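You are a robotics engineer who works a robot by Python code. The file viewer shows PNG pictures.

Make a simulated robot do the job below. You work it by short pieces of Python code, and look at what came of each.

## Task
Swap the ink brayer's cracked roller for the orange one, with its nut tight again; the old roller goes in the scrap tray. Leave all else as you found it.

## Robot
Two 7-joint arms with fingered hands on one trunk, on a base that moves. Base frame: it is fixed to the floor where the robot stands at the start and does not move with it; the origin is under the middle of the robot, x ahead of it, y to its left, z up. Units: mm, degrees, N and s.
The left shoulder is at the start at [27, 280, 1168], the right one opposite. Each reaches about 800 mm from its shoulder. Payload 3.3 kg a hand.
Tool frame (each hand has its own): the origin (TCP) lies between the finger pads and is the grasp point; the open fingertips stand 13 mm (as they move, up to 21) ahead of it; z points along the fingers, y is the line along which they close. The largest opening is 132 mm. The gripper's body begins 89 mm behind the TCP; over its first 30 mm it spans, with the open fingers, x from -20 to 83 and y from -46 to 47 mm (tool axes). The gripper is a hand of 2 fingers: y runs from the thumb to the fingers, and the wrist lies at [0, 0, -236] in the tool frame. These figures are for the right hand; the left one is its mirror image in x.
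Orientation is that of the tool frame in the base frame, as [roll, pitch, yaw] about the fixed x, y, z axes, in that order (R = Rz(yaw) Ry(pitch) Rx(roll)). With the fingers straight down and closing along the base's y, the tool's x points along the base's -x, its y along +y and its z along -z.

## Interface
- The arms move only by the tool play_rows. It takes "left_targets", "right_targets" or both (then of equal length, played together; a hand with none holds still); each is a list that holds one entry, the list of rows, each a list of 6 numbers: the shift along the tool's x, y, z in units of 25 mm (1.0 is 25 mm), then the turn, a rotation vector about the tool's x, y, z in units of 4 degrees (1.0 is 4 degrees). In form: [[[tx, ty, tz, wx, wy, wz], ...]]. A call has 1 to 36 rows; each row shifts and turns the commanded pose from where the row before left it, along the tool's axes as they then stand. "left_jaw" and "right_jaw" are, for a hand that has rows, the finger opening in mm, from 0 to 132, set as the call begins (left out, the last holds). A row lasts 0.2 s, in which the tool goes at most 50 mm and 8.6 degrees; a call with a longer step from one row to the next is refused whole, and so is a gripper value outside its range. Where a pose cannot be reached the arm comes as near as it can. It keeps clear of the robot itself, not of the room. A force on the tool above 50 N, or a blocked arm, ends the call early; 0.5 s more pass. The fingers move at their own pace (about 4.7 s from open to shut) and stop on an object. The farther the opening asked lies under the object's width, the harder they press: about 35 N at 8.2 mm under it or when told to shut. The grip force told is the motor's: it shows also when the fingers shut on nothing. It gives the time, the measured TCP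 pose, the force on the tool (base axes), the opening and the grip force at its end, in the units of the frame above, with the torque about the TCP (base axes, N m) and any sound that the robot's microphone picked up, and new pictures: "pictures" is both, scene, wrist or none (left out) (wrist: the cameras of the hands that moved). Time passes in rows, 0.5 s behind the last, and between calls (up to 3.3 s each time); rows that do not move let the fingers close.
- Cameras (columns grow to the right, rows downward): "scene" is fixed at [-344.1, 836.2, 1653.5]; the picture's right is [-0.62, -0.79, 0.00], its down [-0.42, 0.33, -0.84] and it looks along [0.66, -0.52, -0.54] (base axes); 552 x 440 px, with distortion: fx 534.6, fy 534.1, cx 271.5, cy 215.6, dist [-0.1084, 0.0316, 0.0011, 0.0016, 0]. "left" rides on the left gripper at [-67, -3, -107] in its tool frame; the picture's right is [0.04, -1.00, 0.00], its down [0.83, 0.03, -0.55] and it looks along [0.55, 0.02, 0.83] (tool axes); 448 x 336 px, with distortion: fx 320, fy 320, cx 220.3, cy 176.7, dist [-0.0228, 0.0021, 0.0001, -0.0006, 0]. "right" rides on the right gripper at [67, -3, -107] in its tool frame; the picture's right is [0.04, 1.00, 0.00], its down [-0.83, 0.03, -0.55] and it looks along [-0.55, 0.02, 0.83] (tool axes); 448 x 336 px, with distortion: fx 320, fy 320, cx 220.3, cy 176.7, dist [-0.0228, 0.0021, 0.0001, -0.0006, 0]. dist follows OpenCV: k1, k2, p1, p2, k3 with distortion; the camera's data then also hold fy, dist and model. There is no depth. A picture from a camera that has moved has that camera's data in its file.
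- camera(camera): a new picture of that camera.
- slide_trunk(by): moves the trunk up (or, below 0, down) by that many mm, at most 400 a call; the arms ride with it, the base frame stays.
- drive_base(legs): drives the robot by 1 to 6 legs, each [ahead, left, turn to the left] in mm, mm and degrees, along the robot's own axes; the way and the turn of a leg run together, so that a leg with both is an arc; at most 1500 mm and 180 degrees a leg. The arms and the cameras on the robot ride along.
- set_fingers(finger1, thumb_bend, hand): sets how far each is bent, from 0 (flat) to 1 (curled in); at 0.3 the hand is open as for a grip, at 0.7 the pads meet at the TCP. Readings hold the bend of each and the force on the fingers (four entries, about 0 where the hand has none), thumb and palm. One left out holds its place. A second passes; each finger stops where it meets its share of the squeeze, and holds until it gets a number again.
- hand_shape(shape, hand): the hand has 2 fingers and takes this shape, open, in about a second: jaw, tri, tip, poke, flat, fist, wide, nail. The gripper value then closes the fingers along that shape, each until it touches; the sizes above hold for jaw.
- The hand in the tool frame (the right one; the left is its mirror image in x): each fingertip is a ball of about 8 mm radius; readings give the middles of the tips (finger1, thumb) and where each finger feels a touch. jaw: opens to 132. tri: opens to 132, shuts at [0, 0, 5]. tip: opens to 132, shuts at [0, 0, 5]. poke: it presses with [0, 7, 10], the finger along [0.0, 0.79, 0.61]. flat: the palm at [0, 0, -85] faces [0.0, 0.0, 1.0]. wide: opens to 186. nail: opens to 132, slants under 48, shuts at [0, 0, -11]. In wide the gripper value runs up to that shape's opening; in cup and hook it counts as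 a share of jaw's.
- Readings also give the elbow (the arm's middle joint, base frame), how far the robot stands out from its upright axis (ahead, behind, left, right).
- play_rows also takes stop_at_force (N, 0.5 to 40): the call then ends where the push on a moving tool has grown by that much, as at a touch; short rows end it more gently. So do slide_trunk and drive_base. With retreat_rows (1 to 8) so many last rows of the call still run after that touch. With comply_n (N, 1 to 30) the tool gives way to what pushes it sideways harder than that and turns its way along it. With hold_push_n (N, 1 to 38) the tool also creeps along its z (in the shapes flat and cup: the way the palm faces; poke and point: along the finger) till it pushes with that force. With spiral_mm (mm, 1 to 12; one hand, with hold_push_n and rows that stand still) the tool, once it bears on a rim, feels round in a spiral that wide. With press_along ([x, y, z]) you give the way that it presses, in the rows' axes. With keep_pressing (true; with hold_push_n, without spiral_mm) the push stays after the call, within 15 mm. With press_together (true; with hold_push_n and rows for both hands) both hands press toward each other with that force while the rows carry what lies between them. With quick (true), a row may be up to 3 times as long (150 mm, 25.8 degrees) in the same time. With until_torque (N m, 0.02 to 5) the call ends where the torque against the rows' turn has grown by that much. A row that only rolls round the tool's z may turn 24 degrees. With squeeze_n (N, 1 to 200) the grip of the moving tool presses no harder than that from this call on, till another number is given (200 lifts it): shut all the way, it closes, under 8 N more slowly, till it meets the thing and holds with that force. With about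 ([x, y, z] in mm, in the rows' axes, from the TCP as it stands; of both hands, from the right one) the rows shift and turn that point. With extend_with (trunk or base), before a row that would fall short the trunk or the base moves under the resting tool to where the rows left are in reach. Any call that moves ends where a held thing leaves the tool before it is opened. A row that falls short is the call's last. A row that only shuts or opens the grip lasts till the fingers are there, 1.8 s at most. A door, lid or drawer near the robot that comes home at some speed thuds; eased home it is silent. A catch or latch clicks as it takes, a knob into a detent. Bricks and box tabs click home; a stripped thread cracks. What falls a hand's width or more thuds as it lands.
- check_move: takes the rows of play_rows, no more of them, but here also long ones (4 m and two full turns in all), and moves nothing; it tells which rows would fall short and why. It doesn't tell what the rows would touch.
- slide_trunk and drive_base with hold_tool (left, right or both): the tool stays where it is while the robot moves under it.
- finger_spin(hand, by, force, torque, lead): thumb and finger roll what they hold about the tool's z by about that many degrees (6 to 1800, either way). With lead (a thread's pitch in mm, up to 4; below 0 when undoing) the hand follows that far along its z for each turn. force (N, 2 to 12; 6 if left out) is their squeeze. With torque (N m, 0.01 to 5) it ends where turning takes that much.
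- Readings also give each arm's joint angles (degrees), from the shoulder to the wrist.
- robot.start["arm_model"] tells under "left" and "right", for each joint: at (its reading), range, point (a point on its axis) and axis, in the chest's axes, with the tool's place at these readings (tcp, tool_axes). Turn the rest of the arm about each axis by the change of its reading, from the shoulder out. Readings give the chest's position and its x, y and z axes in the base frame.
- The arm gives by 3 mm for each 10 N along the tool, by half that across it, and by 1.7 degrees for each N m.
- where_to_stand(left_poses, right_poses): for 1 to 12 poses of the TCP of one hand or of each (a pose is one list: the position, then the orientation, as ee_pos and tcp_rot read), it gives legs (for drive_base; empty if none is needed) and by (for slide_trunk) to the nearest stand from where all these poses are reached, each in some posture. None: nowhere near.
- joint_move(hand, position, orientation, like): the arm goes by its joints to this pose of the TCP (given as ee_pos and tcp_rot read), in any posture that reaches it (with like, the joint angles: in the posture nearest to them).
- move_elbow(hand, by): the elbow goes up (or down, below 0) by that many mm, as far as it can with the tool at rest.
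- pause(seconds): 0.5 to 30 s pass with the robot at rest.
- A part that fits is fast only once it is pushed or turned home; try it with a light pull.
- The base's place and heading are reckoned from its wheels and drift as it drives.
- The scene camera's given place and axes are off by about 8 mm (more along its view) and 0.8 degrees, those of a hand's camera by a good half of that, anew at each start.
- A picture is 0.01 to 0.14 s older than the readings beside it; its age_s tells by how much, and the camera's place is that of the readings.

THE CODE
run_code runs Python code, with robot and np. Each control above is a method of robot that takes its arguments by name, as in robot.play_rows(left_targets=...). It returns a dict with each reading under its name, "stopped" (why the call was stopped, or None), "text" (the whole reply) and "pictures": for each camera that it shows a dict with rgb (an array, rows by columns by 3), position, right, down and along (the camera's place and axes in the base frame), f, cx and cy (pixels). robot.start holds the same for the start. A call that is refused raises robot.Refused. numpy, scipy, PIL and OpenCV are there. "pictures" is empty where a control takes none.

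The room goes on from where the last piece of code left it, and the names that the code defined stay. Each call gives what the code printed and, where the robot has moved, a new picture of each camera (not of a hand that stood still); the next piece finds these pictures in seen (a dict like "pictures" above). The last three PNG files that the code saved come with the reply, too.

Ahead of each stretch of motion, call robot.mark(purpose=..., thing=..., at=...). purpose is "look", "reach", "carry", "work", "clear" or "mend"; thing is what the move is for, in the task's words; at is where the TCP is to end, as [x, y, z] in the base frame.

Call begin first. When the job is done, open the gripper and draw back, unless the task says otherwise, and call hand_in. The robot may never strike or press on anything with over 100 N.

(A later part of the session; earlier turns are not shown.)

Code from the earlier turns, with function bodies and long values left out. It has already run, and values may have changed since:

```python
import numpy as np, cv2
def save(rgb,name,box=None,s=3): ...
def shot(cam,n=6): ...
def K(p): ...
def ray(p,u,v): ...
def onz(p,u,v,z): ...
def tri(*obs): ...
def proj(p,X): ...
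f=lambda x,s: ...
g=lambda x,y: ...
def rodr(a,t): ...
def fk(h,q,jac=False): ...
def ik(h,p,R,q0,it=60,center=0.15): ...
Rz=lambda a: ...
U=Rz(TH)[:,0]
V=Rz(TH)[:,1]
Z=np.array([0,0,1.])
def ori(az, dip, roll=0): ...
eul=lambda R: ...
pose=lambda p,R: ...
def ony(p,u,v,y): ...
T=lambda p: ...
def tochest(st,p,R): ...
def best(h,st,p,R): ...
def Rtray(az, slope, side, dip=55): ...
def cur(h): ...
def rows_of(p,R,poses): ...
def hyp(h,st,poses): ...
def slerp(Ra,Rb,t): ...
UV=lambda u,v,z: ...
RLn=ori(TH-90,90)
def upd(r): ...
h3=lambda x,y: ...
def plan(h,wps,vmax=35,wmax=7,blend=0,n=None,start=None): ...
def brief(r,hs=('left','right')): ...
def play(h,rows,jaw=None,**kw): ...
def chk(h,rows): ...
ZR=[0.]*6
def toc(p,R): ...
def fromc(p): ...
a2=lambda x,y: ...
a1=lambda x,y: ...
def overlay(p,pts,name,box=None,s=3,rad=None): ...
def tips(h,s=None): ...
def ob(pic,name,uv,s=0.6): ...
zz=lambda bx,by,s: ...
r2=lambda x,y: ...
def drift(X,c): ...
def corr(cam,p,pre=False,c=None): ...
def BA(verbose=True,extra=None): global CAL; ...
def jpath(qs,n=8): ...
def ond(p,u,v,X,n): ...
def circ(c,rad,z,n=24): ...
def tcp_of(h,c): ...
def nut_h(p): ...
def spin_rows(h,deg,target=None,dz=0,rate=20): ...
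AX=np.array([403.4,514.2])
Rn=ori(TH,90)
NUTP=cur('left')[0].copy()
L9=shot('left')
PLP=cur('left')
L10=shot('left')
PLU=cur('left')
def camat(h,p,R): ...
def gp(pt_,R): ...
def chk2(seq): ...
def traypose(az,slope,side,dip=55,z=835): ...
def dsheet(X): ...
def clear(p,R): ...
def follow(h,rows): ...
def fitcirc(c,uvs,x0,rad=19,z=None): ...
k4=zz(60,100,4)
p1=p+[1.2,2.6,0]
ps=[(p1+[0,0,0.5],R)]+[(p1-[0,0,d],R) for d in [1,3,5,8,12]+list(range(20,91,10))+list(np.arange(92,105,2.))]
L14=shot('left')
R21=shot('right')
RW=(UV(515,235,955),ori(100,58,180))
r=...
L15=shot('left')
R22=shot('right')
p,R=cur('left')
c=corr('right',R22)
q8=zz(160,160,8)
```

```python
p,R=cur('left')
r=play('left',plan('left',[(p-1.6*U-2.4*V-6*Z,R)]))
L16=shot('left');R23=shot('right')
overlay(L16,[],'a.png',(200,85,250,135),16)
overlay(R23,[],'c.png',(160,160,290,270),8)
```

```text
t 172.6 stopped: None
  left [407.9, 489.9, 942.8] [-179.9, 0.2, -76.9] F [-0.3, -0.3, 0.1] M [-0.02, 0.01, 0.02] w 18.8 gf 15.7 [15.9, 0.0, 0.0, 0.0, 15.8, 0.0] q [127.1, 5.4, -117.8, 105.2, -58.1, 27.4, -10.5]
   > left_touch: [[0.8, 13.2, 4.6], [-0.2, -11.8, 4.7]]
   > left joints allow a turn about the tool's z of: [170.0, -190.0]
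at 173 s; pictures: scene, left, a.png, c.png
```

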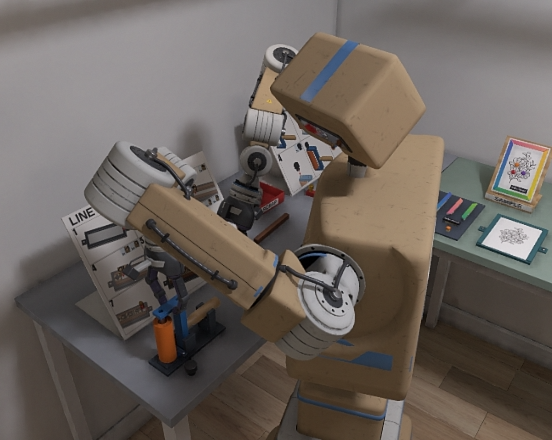

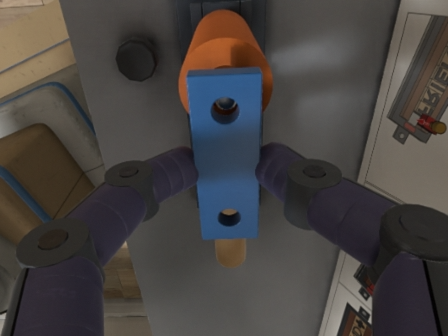

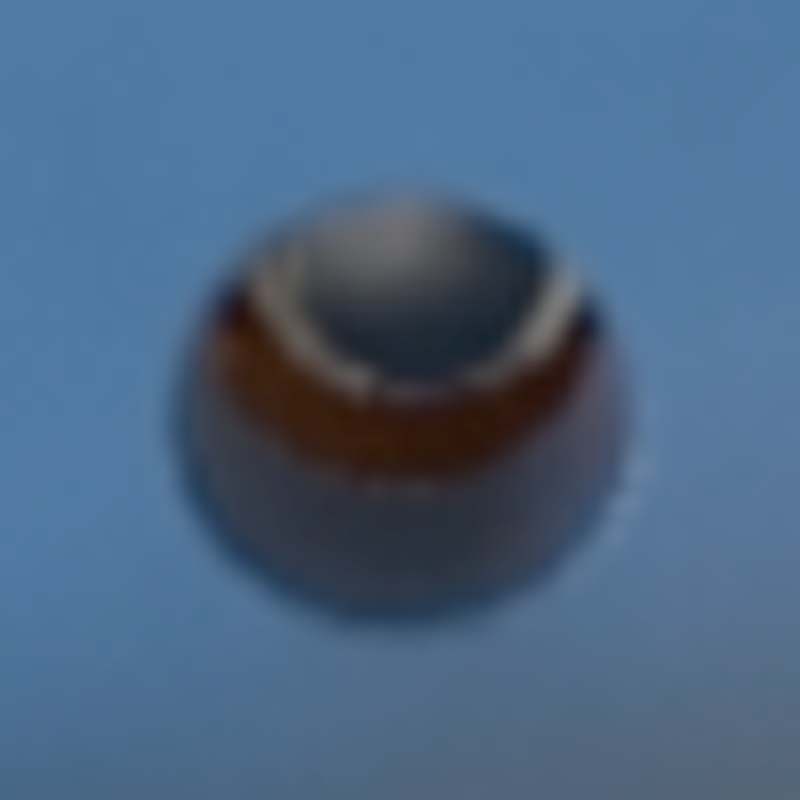

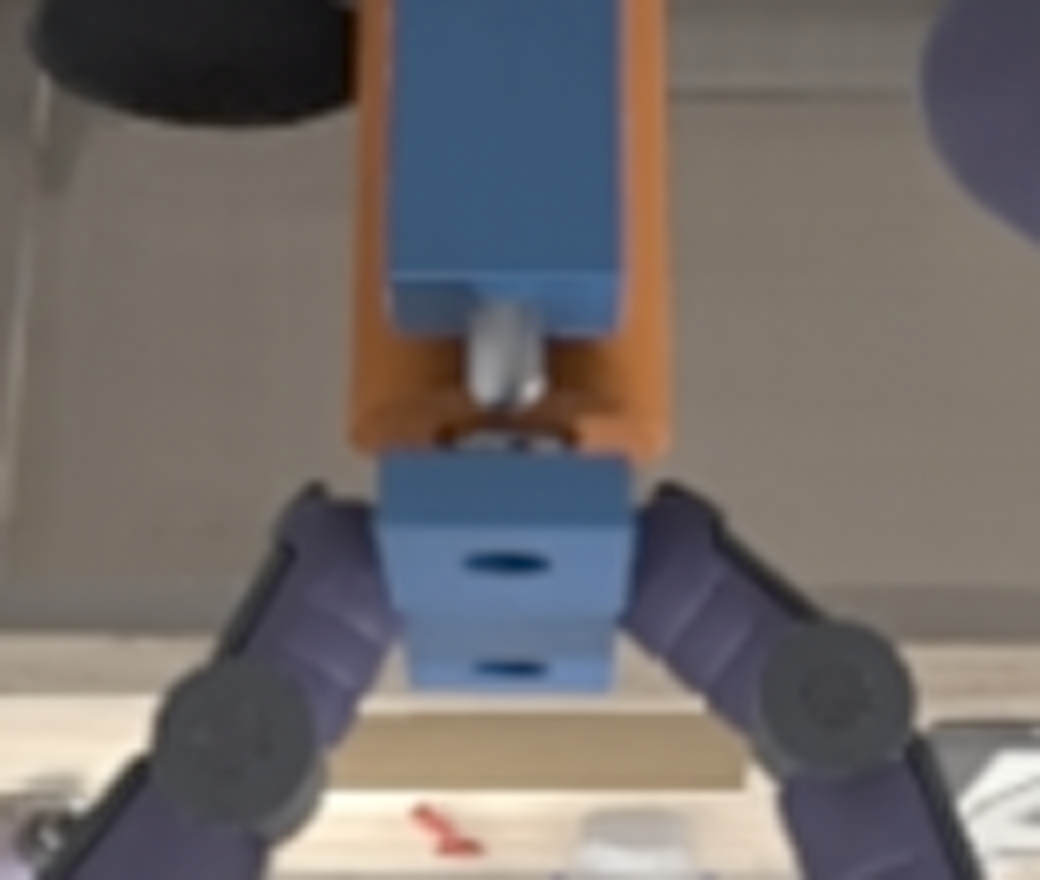

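```python
p,R=cur('left')
r=play('left',rows_of(p,R,[(p-d*Z,R) for d in np.arange(2,23,2.)]),stop_at_force=4)
L17=shot('left');R24=shot('right')
overlay(L17,[],'a.png',(110,40,350,250),5)
overlay(R24,[],'c.png',(160,160,290,270),8)
```

```text
t 175.5 stopped: stopped in row 11 (left hand): the force on the tool changed by as much as was asked; the commanded pose now lies on the row's line, as far along as the tool got
  left [409.7, 489.7, 926.4] [-179.9, 0.2, -77.0] F [0.6, 0.6, 1.7] M [0.04, 0.01, 0.02] w 18.5 gf 16.4 [15.2, 0.0, 0.0, 0.1, 15.6, 0.0] q [124.7, 5.1, -118.7, 105.5, -57.4, 24.6, -10.3]
   > left_touch: [[-0.7, 12.8, 4.8], [0.5, -11.7, 3.9]]
   > left joints allow a turn about the tool's z of: [170.0, -190.0]
   > stopped in row 11 (left hand): the force on the tool changed by as much as was asked; the commanded pose now lies on the row's line, as far along as the tool got
at 175 s; pictures: scene, left, a.png, c.png
```

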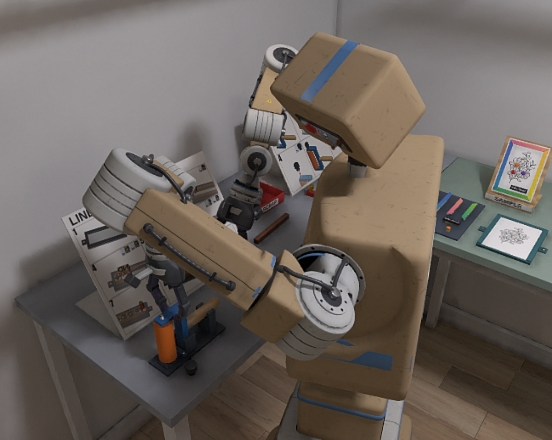

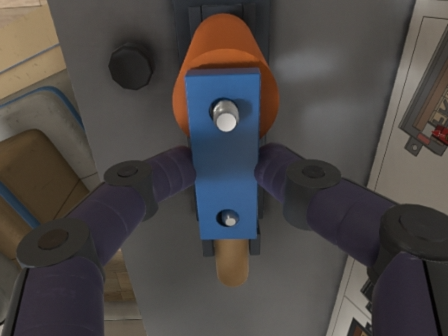

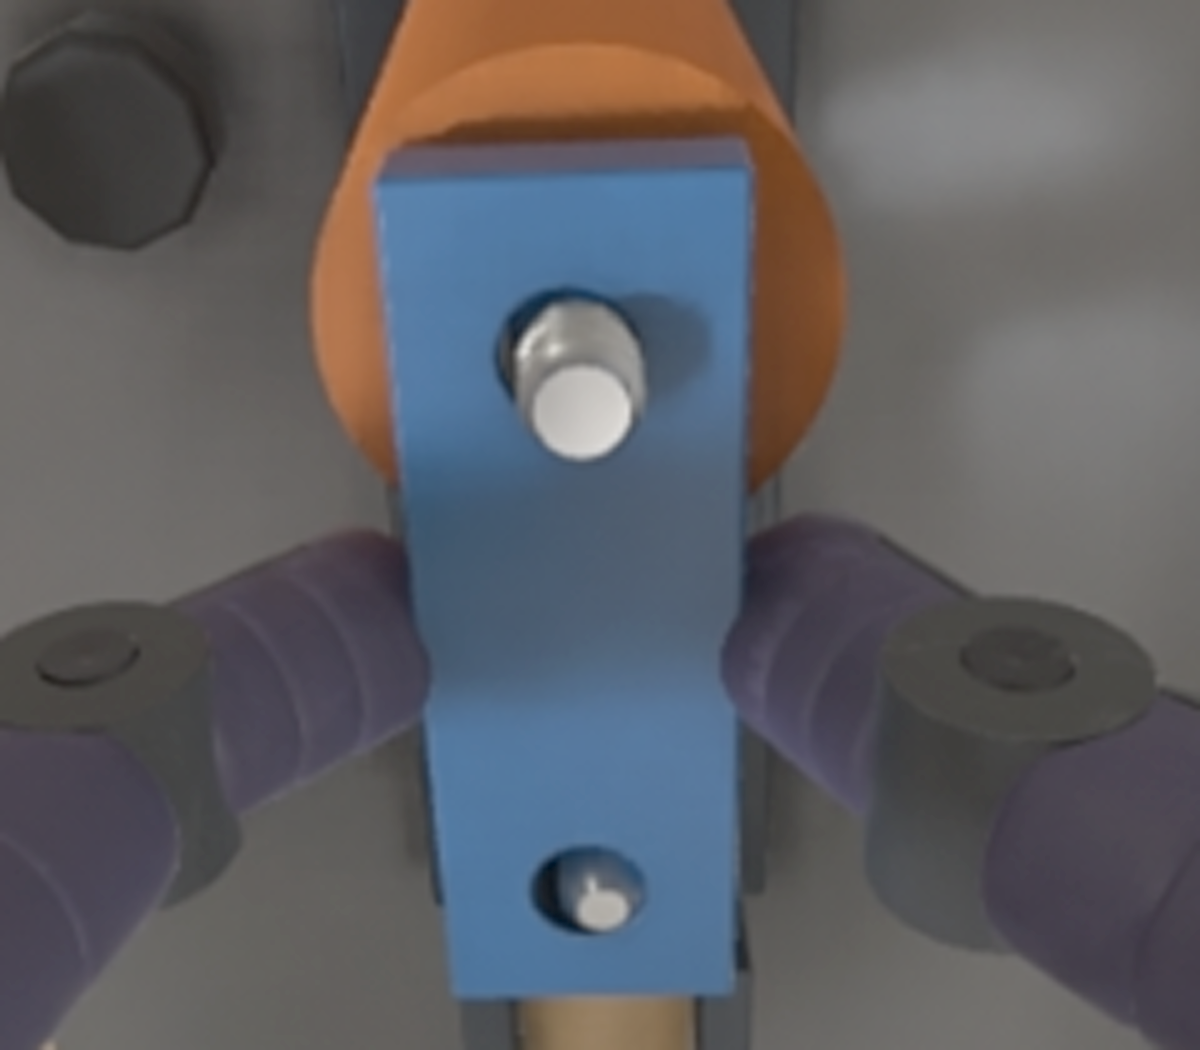

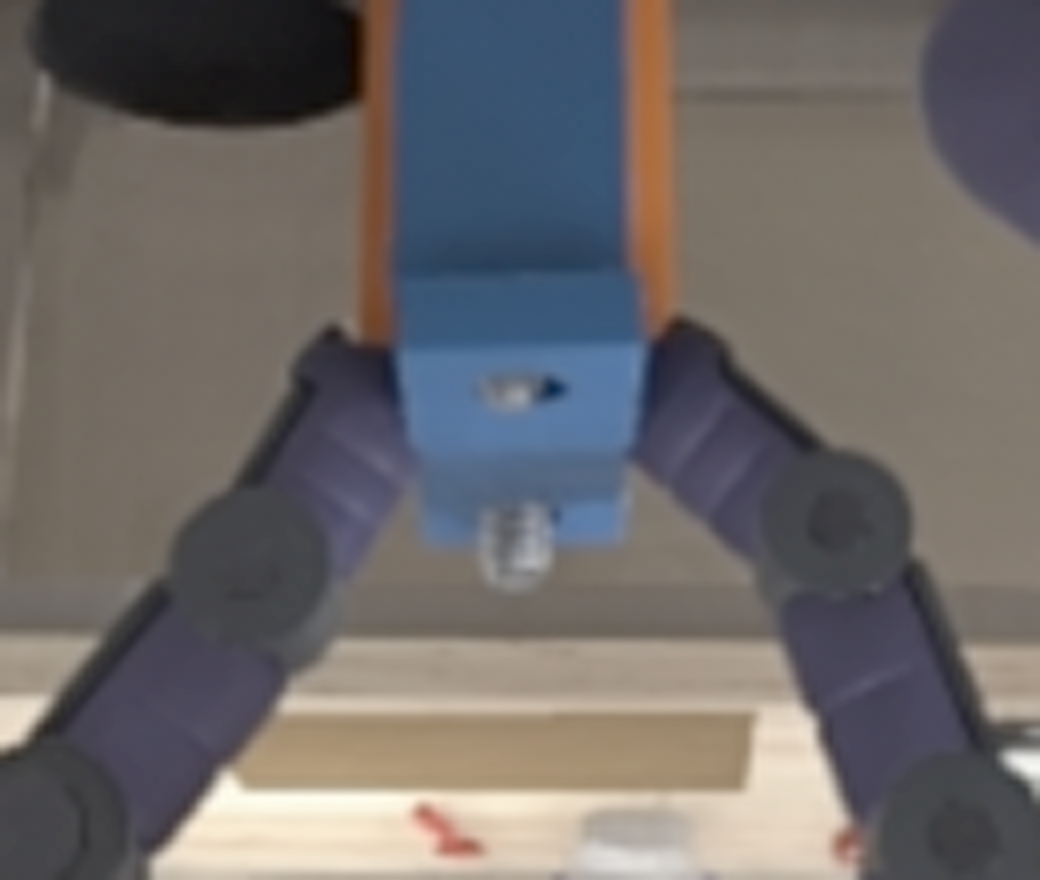

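```python
p,R=cur('left')
robot.mark(purpose='clear',thing="brayer's blue arm",at=[float(p[0]),float(p[1]),958])
r=play('left',[ZR],jaw=38)
if r['left_grip_width']>32:
    n2=NUTP-4*U
    rows=plan('left',[([*p[:2],945],RLn),([*p[:2],958],RLn),([*n2[:2],962],ori(-20,90)),([*n2[:2],915],Rn),([*n2[:2],850],Rn),(NUTP-1*U+0.5*Z,Rn)],vmax=22,wmax=7.5,blend=7)
    robot.mark(purpose='reach',thing='nut',at=[float(x) for x in NUTP])
    r=play('left',rows)
L18=shot('left');R25=shot('right')
overlay(L18,[],'a.png',(130,100,330,260),6)
overlay(R25,[],'c.png',(180,80,320,250),6)
```

```text
t 176.6 stopped: None
  left [408.8, 490.4, 925.1] [-179.9, 0.2, -77.0] F [0.4, 1.0, 0.1] M [-0.02, -0.01, -0.01] w 37.7 gf 0.0 [0.0, 0.0, 0.1, 0.1, 0.1, 0.0] q [124.6, 5.1, -118.7, 105.6, -57.3, 24.5, -10.2]
   > left_mean force: [0.06, 0.13, 0.9]
   > right_mean force: [0.07, 0.3, 0.15]
   > left joints allow a turn about the tool's z of: [170.0, -190.0]
t 181.1 stopped: None
  left [347.7, 491.1, 822.1] [179.8, -0.1, 12.9] F [0.4, -0.5, 0.1] M [0.01, 0.0, 0.0] w 37.7 gf 0.0 [0.0, 0.0, 0.0, 0.1, 0.1, 0.1] q [105.9, 11.7, -117.7, 117.7, -61.7, 0.8, 83.3]
   > left joints allow a turn about the tool's z of: [260.0, -90.0]
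at 181 s; pictures: scene, left, a.png, c.png
```

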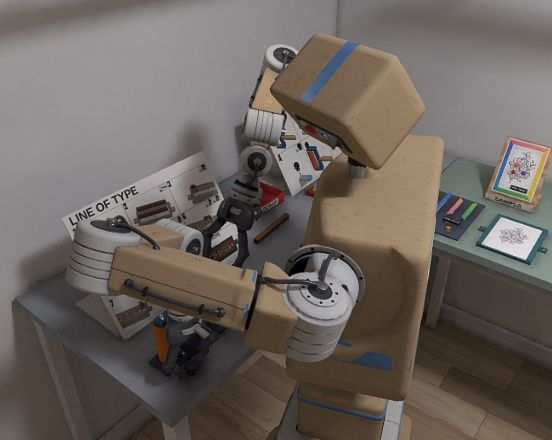

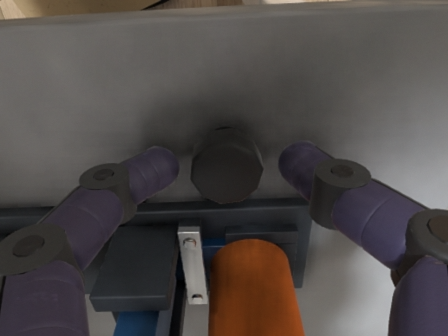

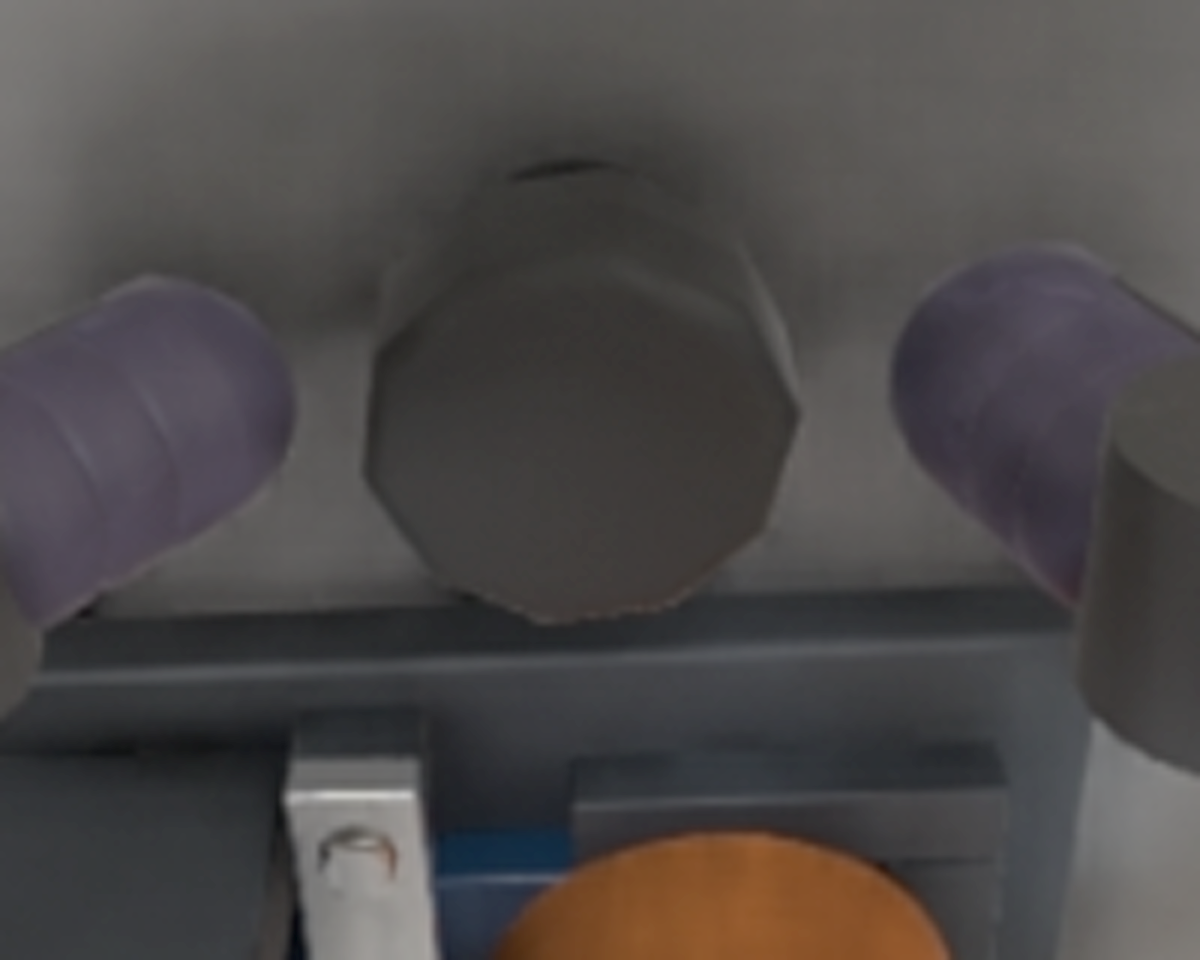

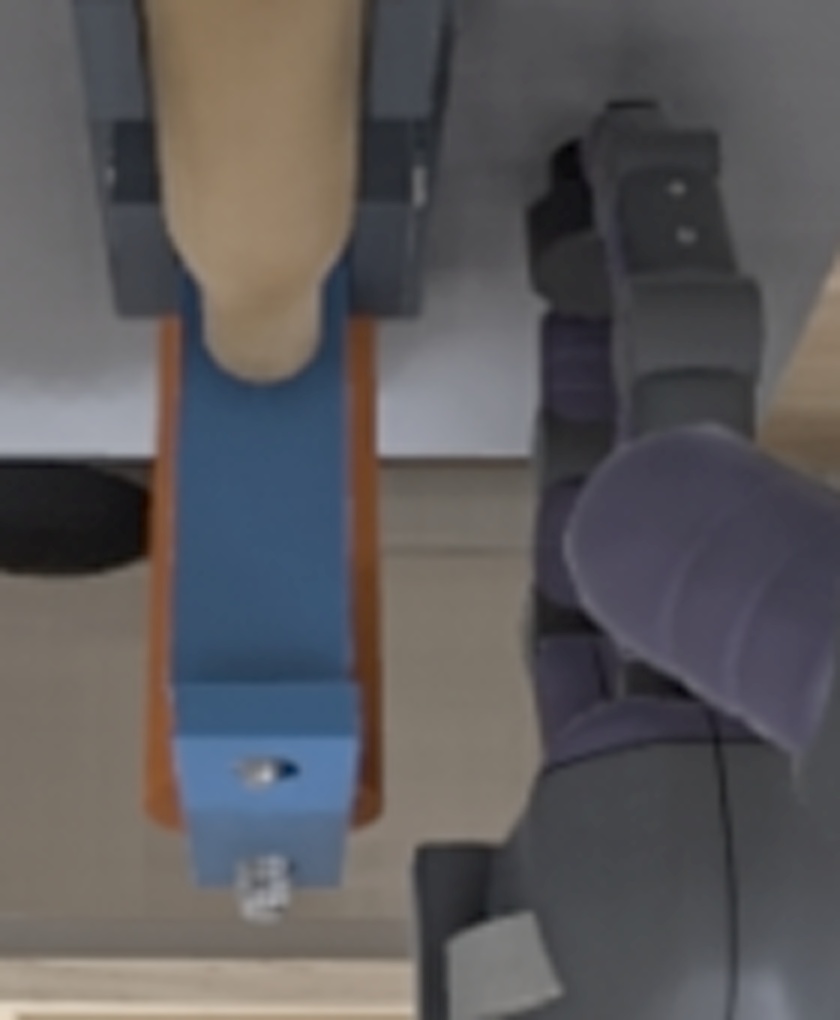

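```python
r=play('left',[[0,0.4/25,0,0,0,1.5]]*2+[ZR]*3,jaw=0,squeeze_n=18);NG=cur('left')
L19=shot('left',3)
if 19<r['left_grip_width']<26:
    Rs=ori(85,90);n2=NG[0]-2*U
    rows=plan('left',[([*n2[:2],850],NG[1]),([*n2[:2],905],Rn),([*n2[:2],978],ori(35,90)),([*AX,978],Rs),([*AX,962],Rs)],vmax=24,wmax=7.5,blend=7)
    cc=robot.check_move(left_targets=[rows])['text'];print(cc)
    if cc.startswith('every'):
        robot.mark(purpose='carry',thing='nut',at=[float(AX[0]),float(AX[1]),954])
        r=play('left',rows)
L20=shot('left');R26=shot('right')
overlay(L19,[],'a.png',(130,100,330,260),5)
overlay(corr('left',L20),[[*AX,926.5],[*(AX-46*V[:2]),926.5]]+circ(AX,19,918),'b.png',(130,0,330,230),5)
overlay(R26,[],'c.png',(160,180,290,290),8)
```

```text
t 182.5 stopped: None
  left [348.3, 490.8, 822.0] [179.8, -0.1, 1.1] F [-0.1, -0.3, 0.2] M [-0.04, -0.02, 0.01] w 21.8 gf 18.7 [17.3, 0.0, 0.1, 0.0, 17.3, 0.0] q [106.6, 10.7, -119.2, 117.5, -60.1, 0.9, 71.9]
   > left_mean force: [0.07, -0.02, 0.08]
   > left_touch: [[0.5, 12.7, 4.5], [0.0, -14.1, 4.4]]
   > right_mean force: [-0.37, -0.02, 0.03]
   > left joints allow a turn about the tool's z of: [250.0, -100.0]
every row is in reach
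left fingertips at the last pose, as now bent (base frame): [[422.0, 512.0, 957.0], [385.0, 515.0, 958.0]]
t 186.3 stopped: None
  left [404.2, 515.0, 961.8] [-180.0, -0.2, 84.8] F [-0.1, -0.6, -0.5] M [0.02, -0.02, 0.0] w 21.7 gf 18.1 [17.2, 0.0, 0.1, 0.0, 17.3, 0.0] q [123.3, 11.6, -109.1, 103.8, -70.7, 26.5, 143.7]
   > left_touch: [[-0.7, 13.0, 5.0], [0.1, -13.9, 4.3]]
   > left joints allow a turn about the tool's z of: [330.0, -30.0]
at 186 s; pictures: scene, left, a.png, b.png, c.png
```

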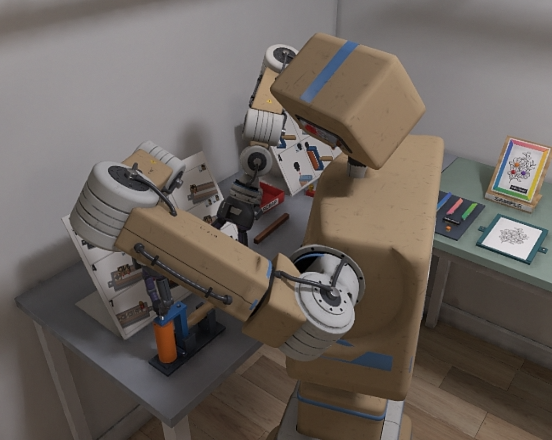

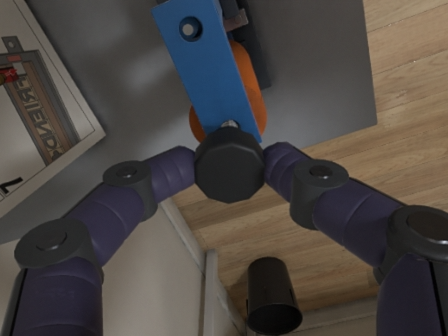

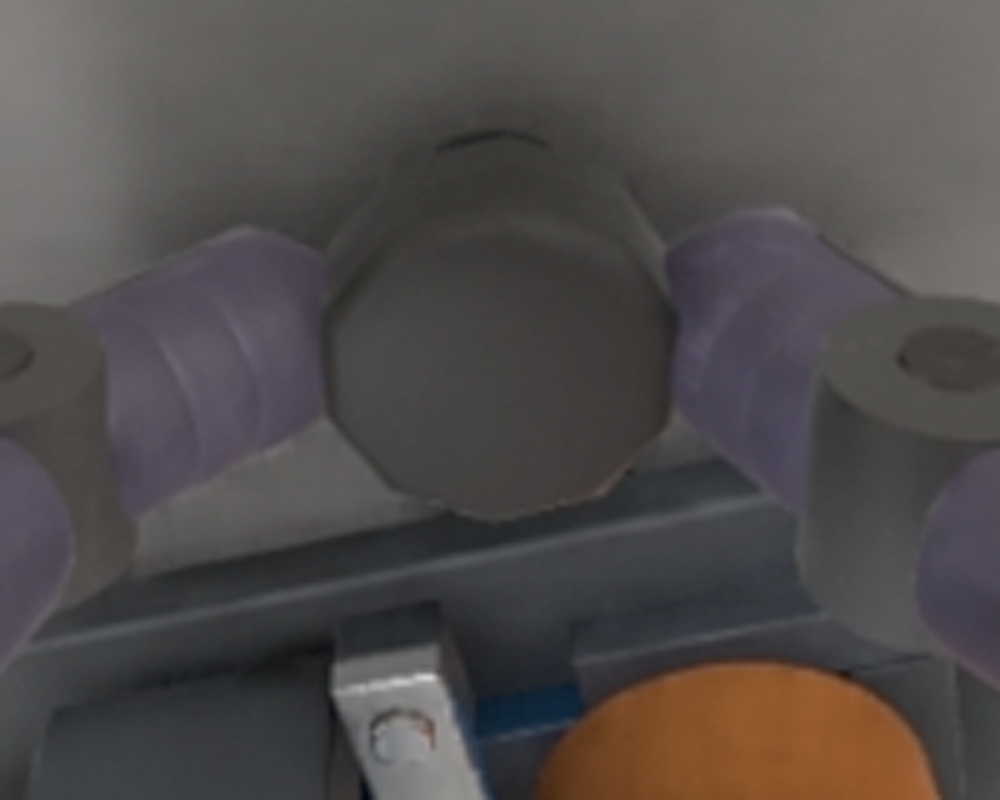

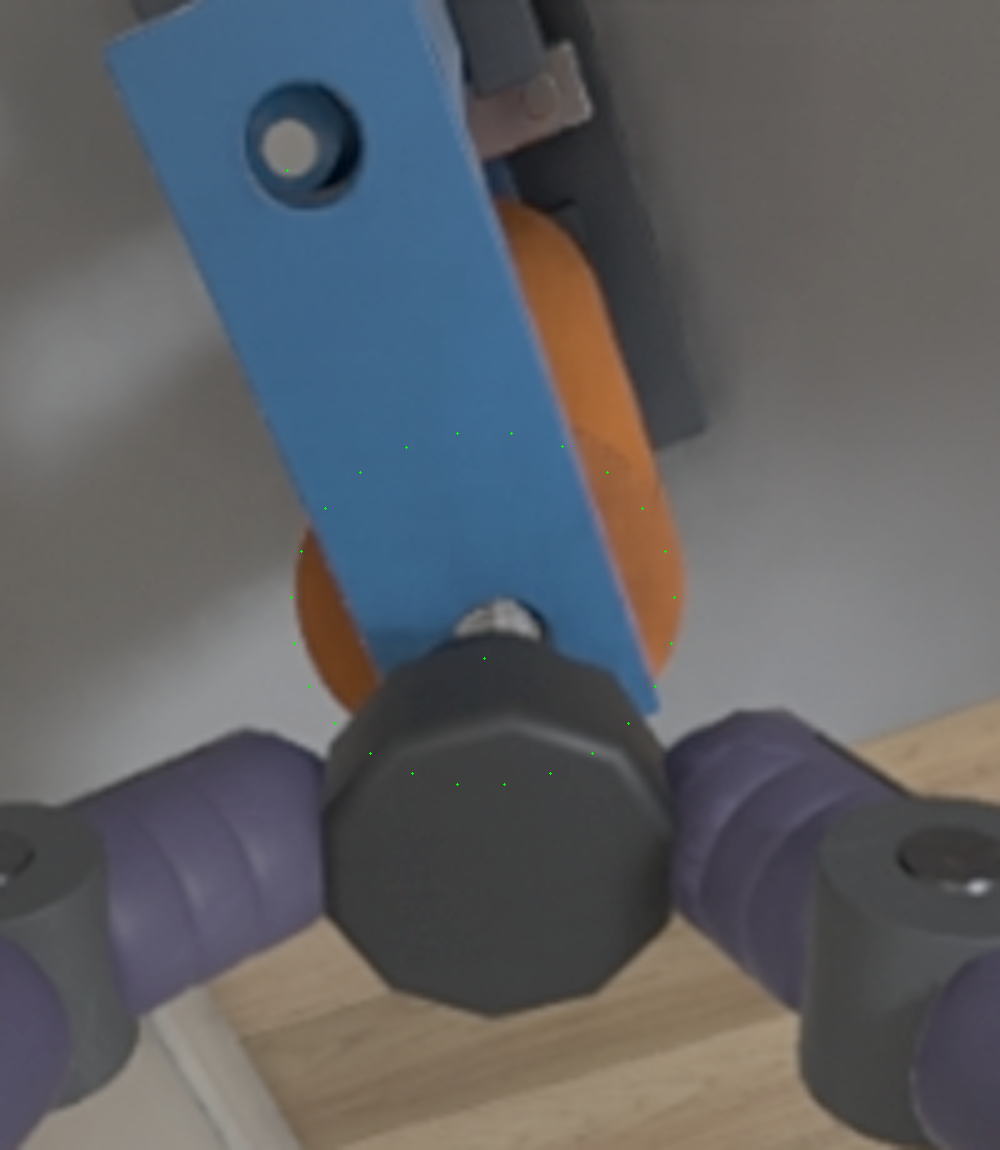

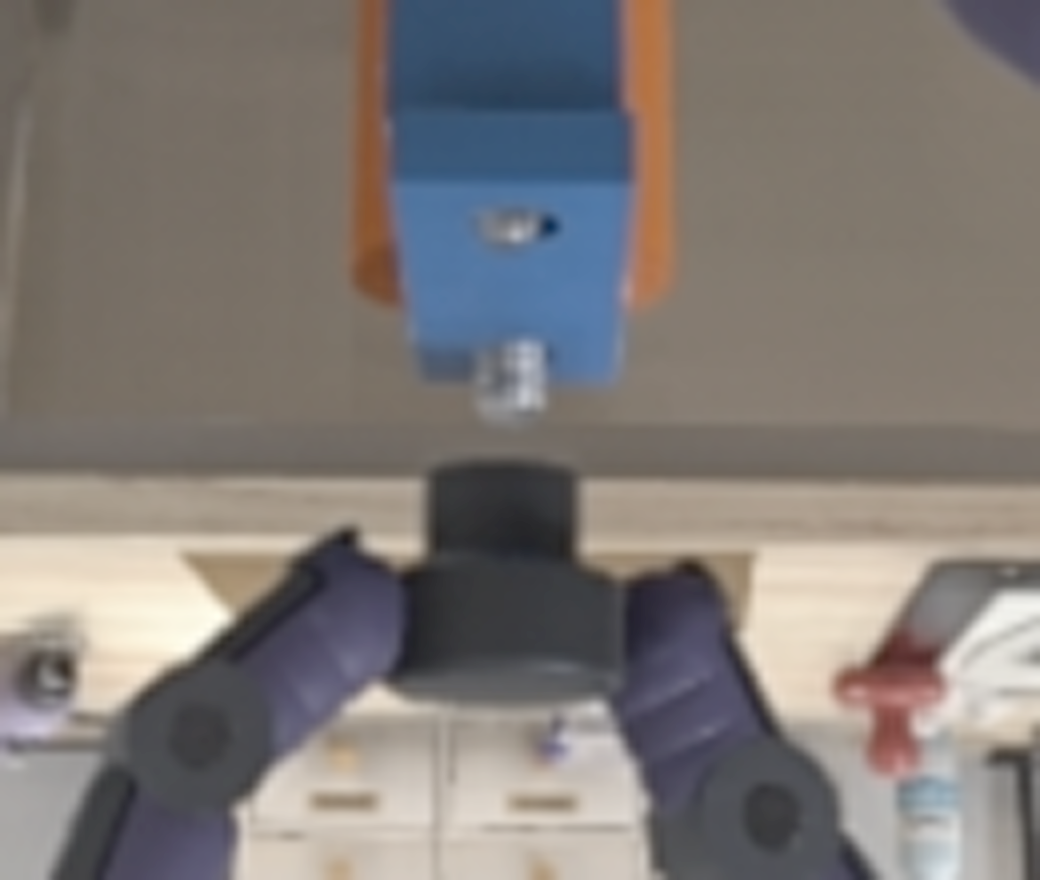

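```python
ct=camat('left',[0,0,0],np.eye(3));n5=zz(130,0,5)
c=corr('right',R26);q8=zz(160,180,8)
xs={n:ond(c,*q8(*xy),[*AX,0],V) for n,xy in dict(hubL=(428,478),hubR=(578,480),stud=(510,408),base=(512,353),top=(503,678)).items()}
for n,x in xs.items():print(n,(x@U).round(2),x[2].round(1))
gap=xs['hubL'][2]-xs['base'][2];rh=(xs['hubL']-xs['hubR'])@U/2;print(gap,rh)
print('hub',onz(ct,*n5(493,628),22.2)+[rh,0,0],'top',onz(ct,*n5(499,870),-0.3))
print('stud',onz(ct,*n5(497,601),22.2+gap)+[4,0,0])
Rl=cur('left')[1]
print('from pin',onz(ct,*n5(289,147),22.2+gap-2.3)+Rl.T@V*46)
print('L6 ref: stud',onz(ct,*zz(130,100,6)(578,150),22.2+10.3)+[4,0,0],'top',onz(ct,*zz(130,100,6)(588,444),-0.3))
```

```text
hubL 515.06 941.7
hubR 497.97 941.7
stud 505.78 933.4
base 505.6 926.9
top 506.31 963.9
14.810801813268995 8.54543499343324
hub [-2.0108901  -0.84414251 22.2       ] top [-0.93026995 -0.56404847 -0.3       ]
stud [-2.45038476 -1.41863599 37.01080181]
from pin [-3.02232173 -0.40473362 34.86333879]
L6 ref: stud [-2.15015946  0.10101886 32.5       ] top [-0.96620021  0.12531532 -0.3       ]
at 186 s; pictures: none, as the robot has not moved
```

```python
r=play('left',[[-0.2/25,-0.4/25,1.5/25,0,0,0]]+[[0,0,1.5/25,0,0,0]]*8,stop_at_force=3)
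L21=shot('left');R27=shot('right')
overlay(L21,[],'a.png',(130,100,330,260),5)
overlay(R27,[],'c.png',(160,180,290,290),8)
```

```text
t 188.7 stopped: stopped in row 9 (left hand): the force on the tool changed by as much as was asked; the commanded pose now lies on the row's line, as far along as the tool got
  left [403.4, 514.1, 952.5] [179.9, -0.2, 84.7] F [0.2, -0.3, 0.8] M [-0.01, -0.01, 0.0] w 21.7 gf 17.7 [17.6, 0.1, 0.0, 0.0, 17.4, 0.1] q [121.9, 11.7, -109.4, 104.3, -70.3, 24.8, 144.1]
   > left_touch: [[-0.3, 12.9, 5.4], [-1.0, -13.7, 5.2]]
   > left joints allow a turn about the tool's z of: [330.0, -30.0]
   > stopped in row 9 (left hand): the force on the tool changed by as much as was asked; the commanded pose now lies on the row's line, as far along as the tool got
at 189 s; pictures: scene, left, a.png, c.png
```

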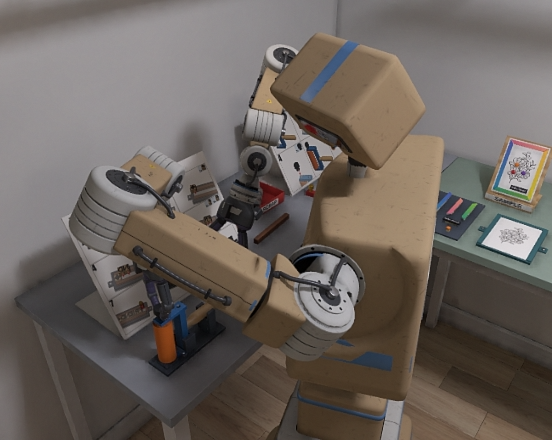

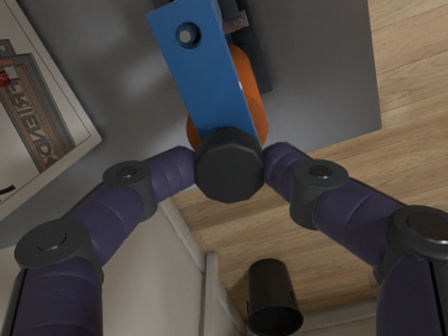

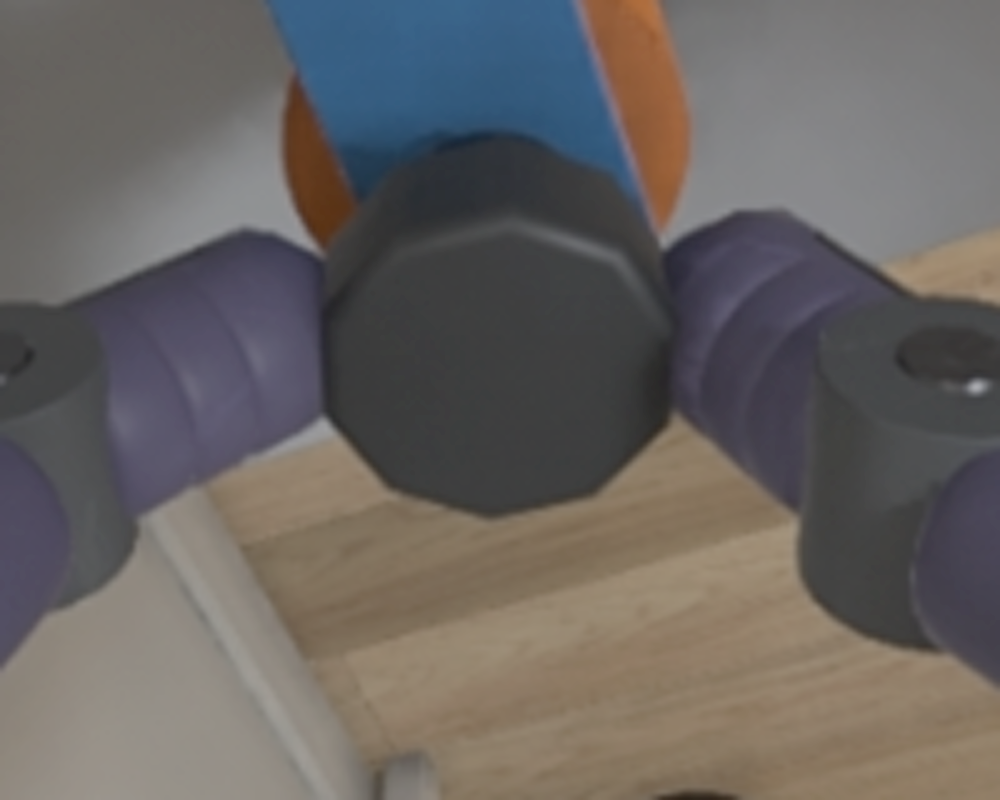

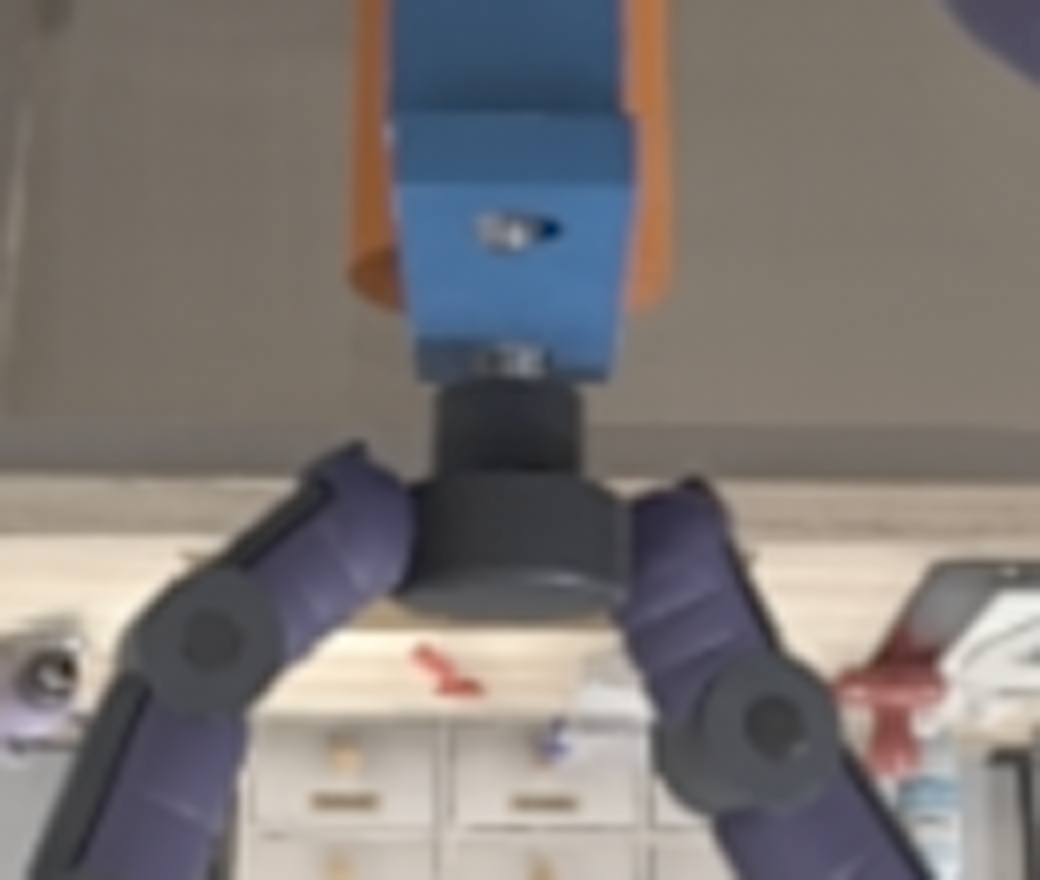

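```python
robot.mark(purpose='work',thing='nut',at=[float(AX[0]),float(AX[1]),947.5])
def turn_rows(deg,rate=18):
    n=int(np.ceil(abs(deg)/rate))+2;w=np.minimum(1,np.minimum(np.arange(1,n+1),np.arange(n,0,-1))/3)
    return [[0.,0.,0.,0.,0.,float(deg*x/w.sum()/4)] for x in w]
r=play('left',turn_rows(288,14),hold_push_n=2.5,until_torque=0.15)
R28=shot('right');overlay(R28,[],'a.png',(160,180,290,290),8)
if r['stopped'] is None:
    r=play('left',[[0,0,-1/25,0,0,0]]*4,stop_at_force=5)
L22=shot('left');R29=shot('right')
overlay(L22,[],'b.png',(130,100,330,260),5)
overlay(R29,[],'c.png',(160,180,290,290),8)
```

```text
t 193.7 stopped: None
  left [403.6, 513.6, 951.6] [179.7, 0.0, 156.6] F [-0.2, 1.7, 1.9] M [-0.02, 0.05, 0.0] w 21.7 gf 17.9 [18.3, 0.0, 0.0, 0.0, 17.7, 0.1] q [138.6, 2.4, -135.0, 108.0, -37.7, 32.9, -133.7]
   > left_touch: [[0.5, 13.5, 4.9], [0.2, -14.7, 5.7]]
   > left joints allow a turn about the tool's z of: [40.0, -320.0]
t 195.2 stopped: stopped in row 4 (left hand): the force on the tool changed by as much as was asked; the commanded pose now lies on the row's line, as far along as the tool got
  left [402.5, 513.5, 952.8] [179.8, 0.0, 156.9] F [0.6, -0.5, -1.8] M [0.04, -0.01, 0.01] w 21.2 gf 18.3 [16.7, 0.1, 0.0, 0.1, 17.0, 0.0] q [135.5, 5.2, -129.6, 107.7, -45.0, 31.4, -135.8]
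   > left_touch: [[0.1, 13.0, 5.6], [-0.1, -13.7, 5.3]]
   > left joints allow a turn about the tool's z of: [40.0, -320.0]
   > stopped in row 4 (left hand): the force on the tool changed by as much as was asked; the commanded pose now lies on the row's line, as far along as the tool got
at 195 s; pictures: scene, left, a.png, b.png, c.png
```

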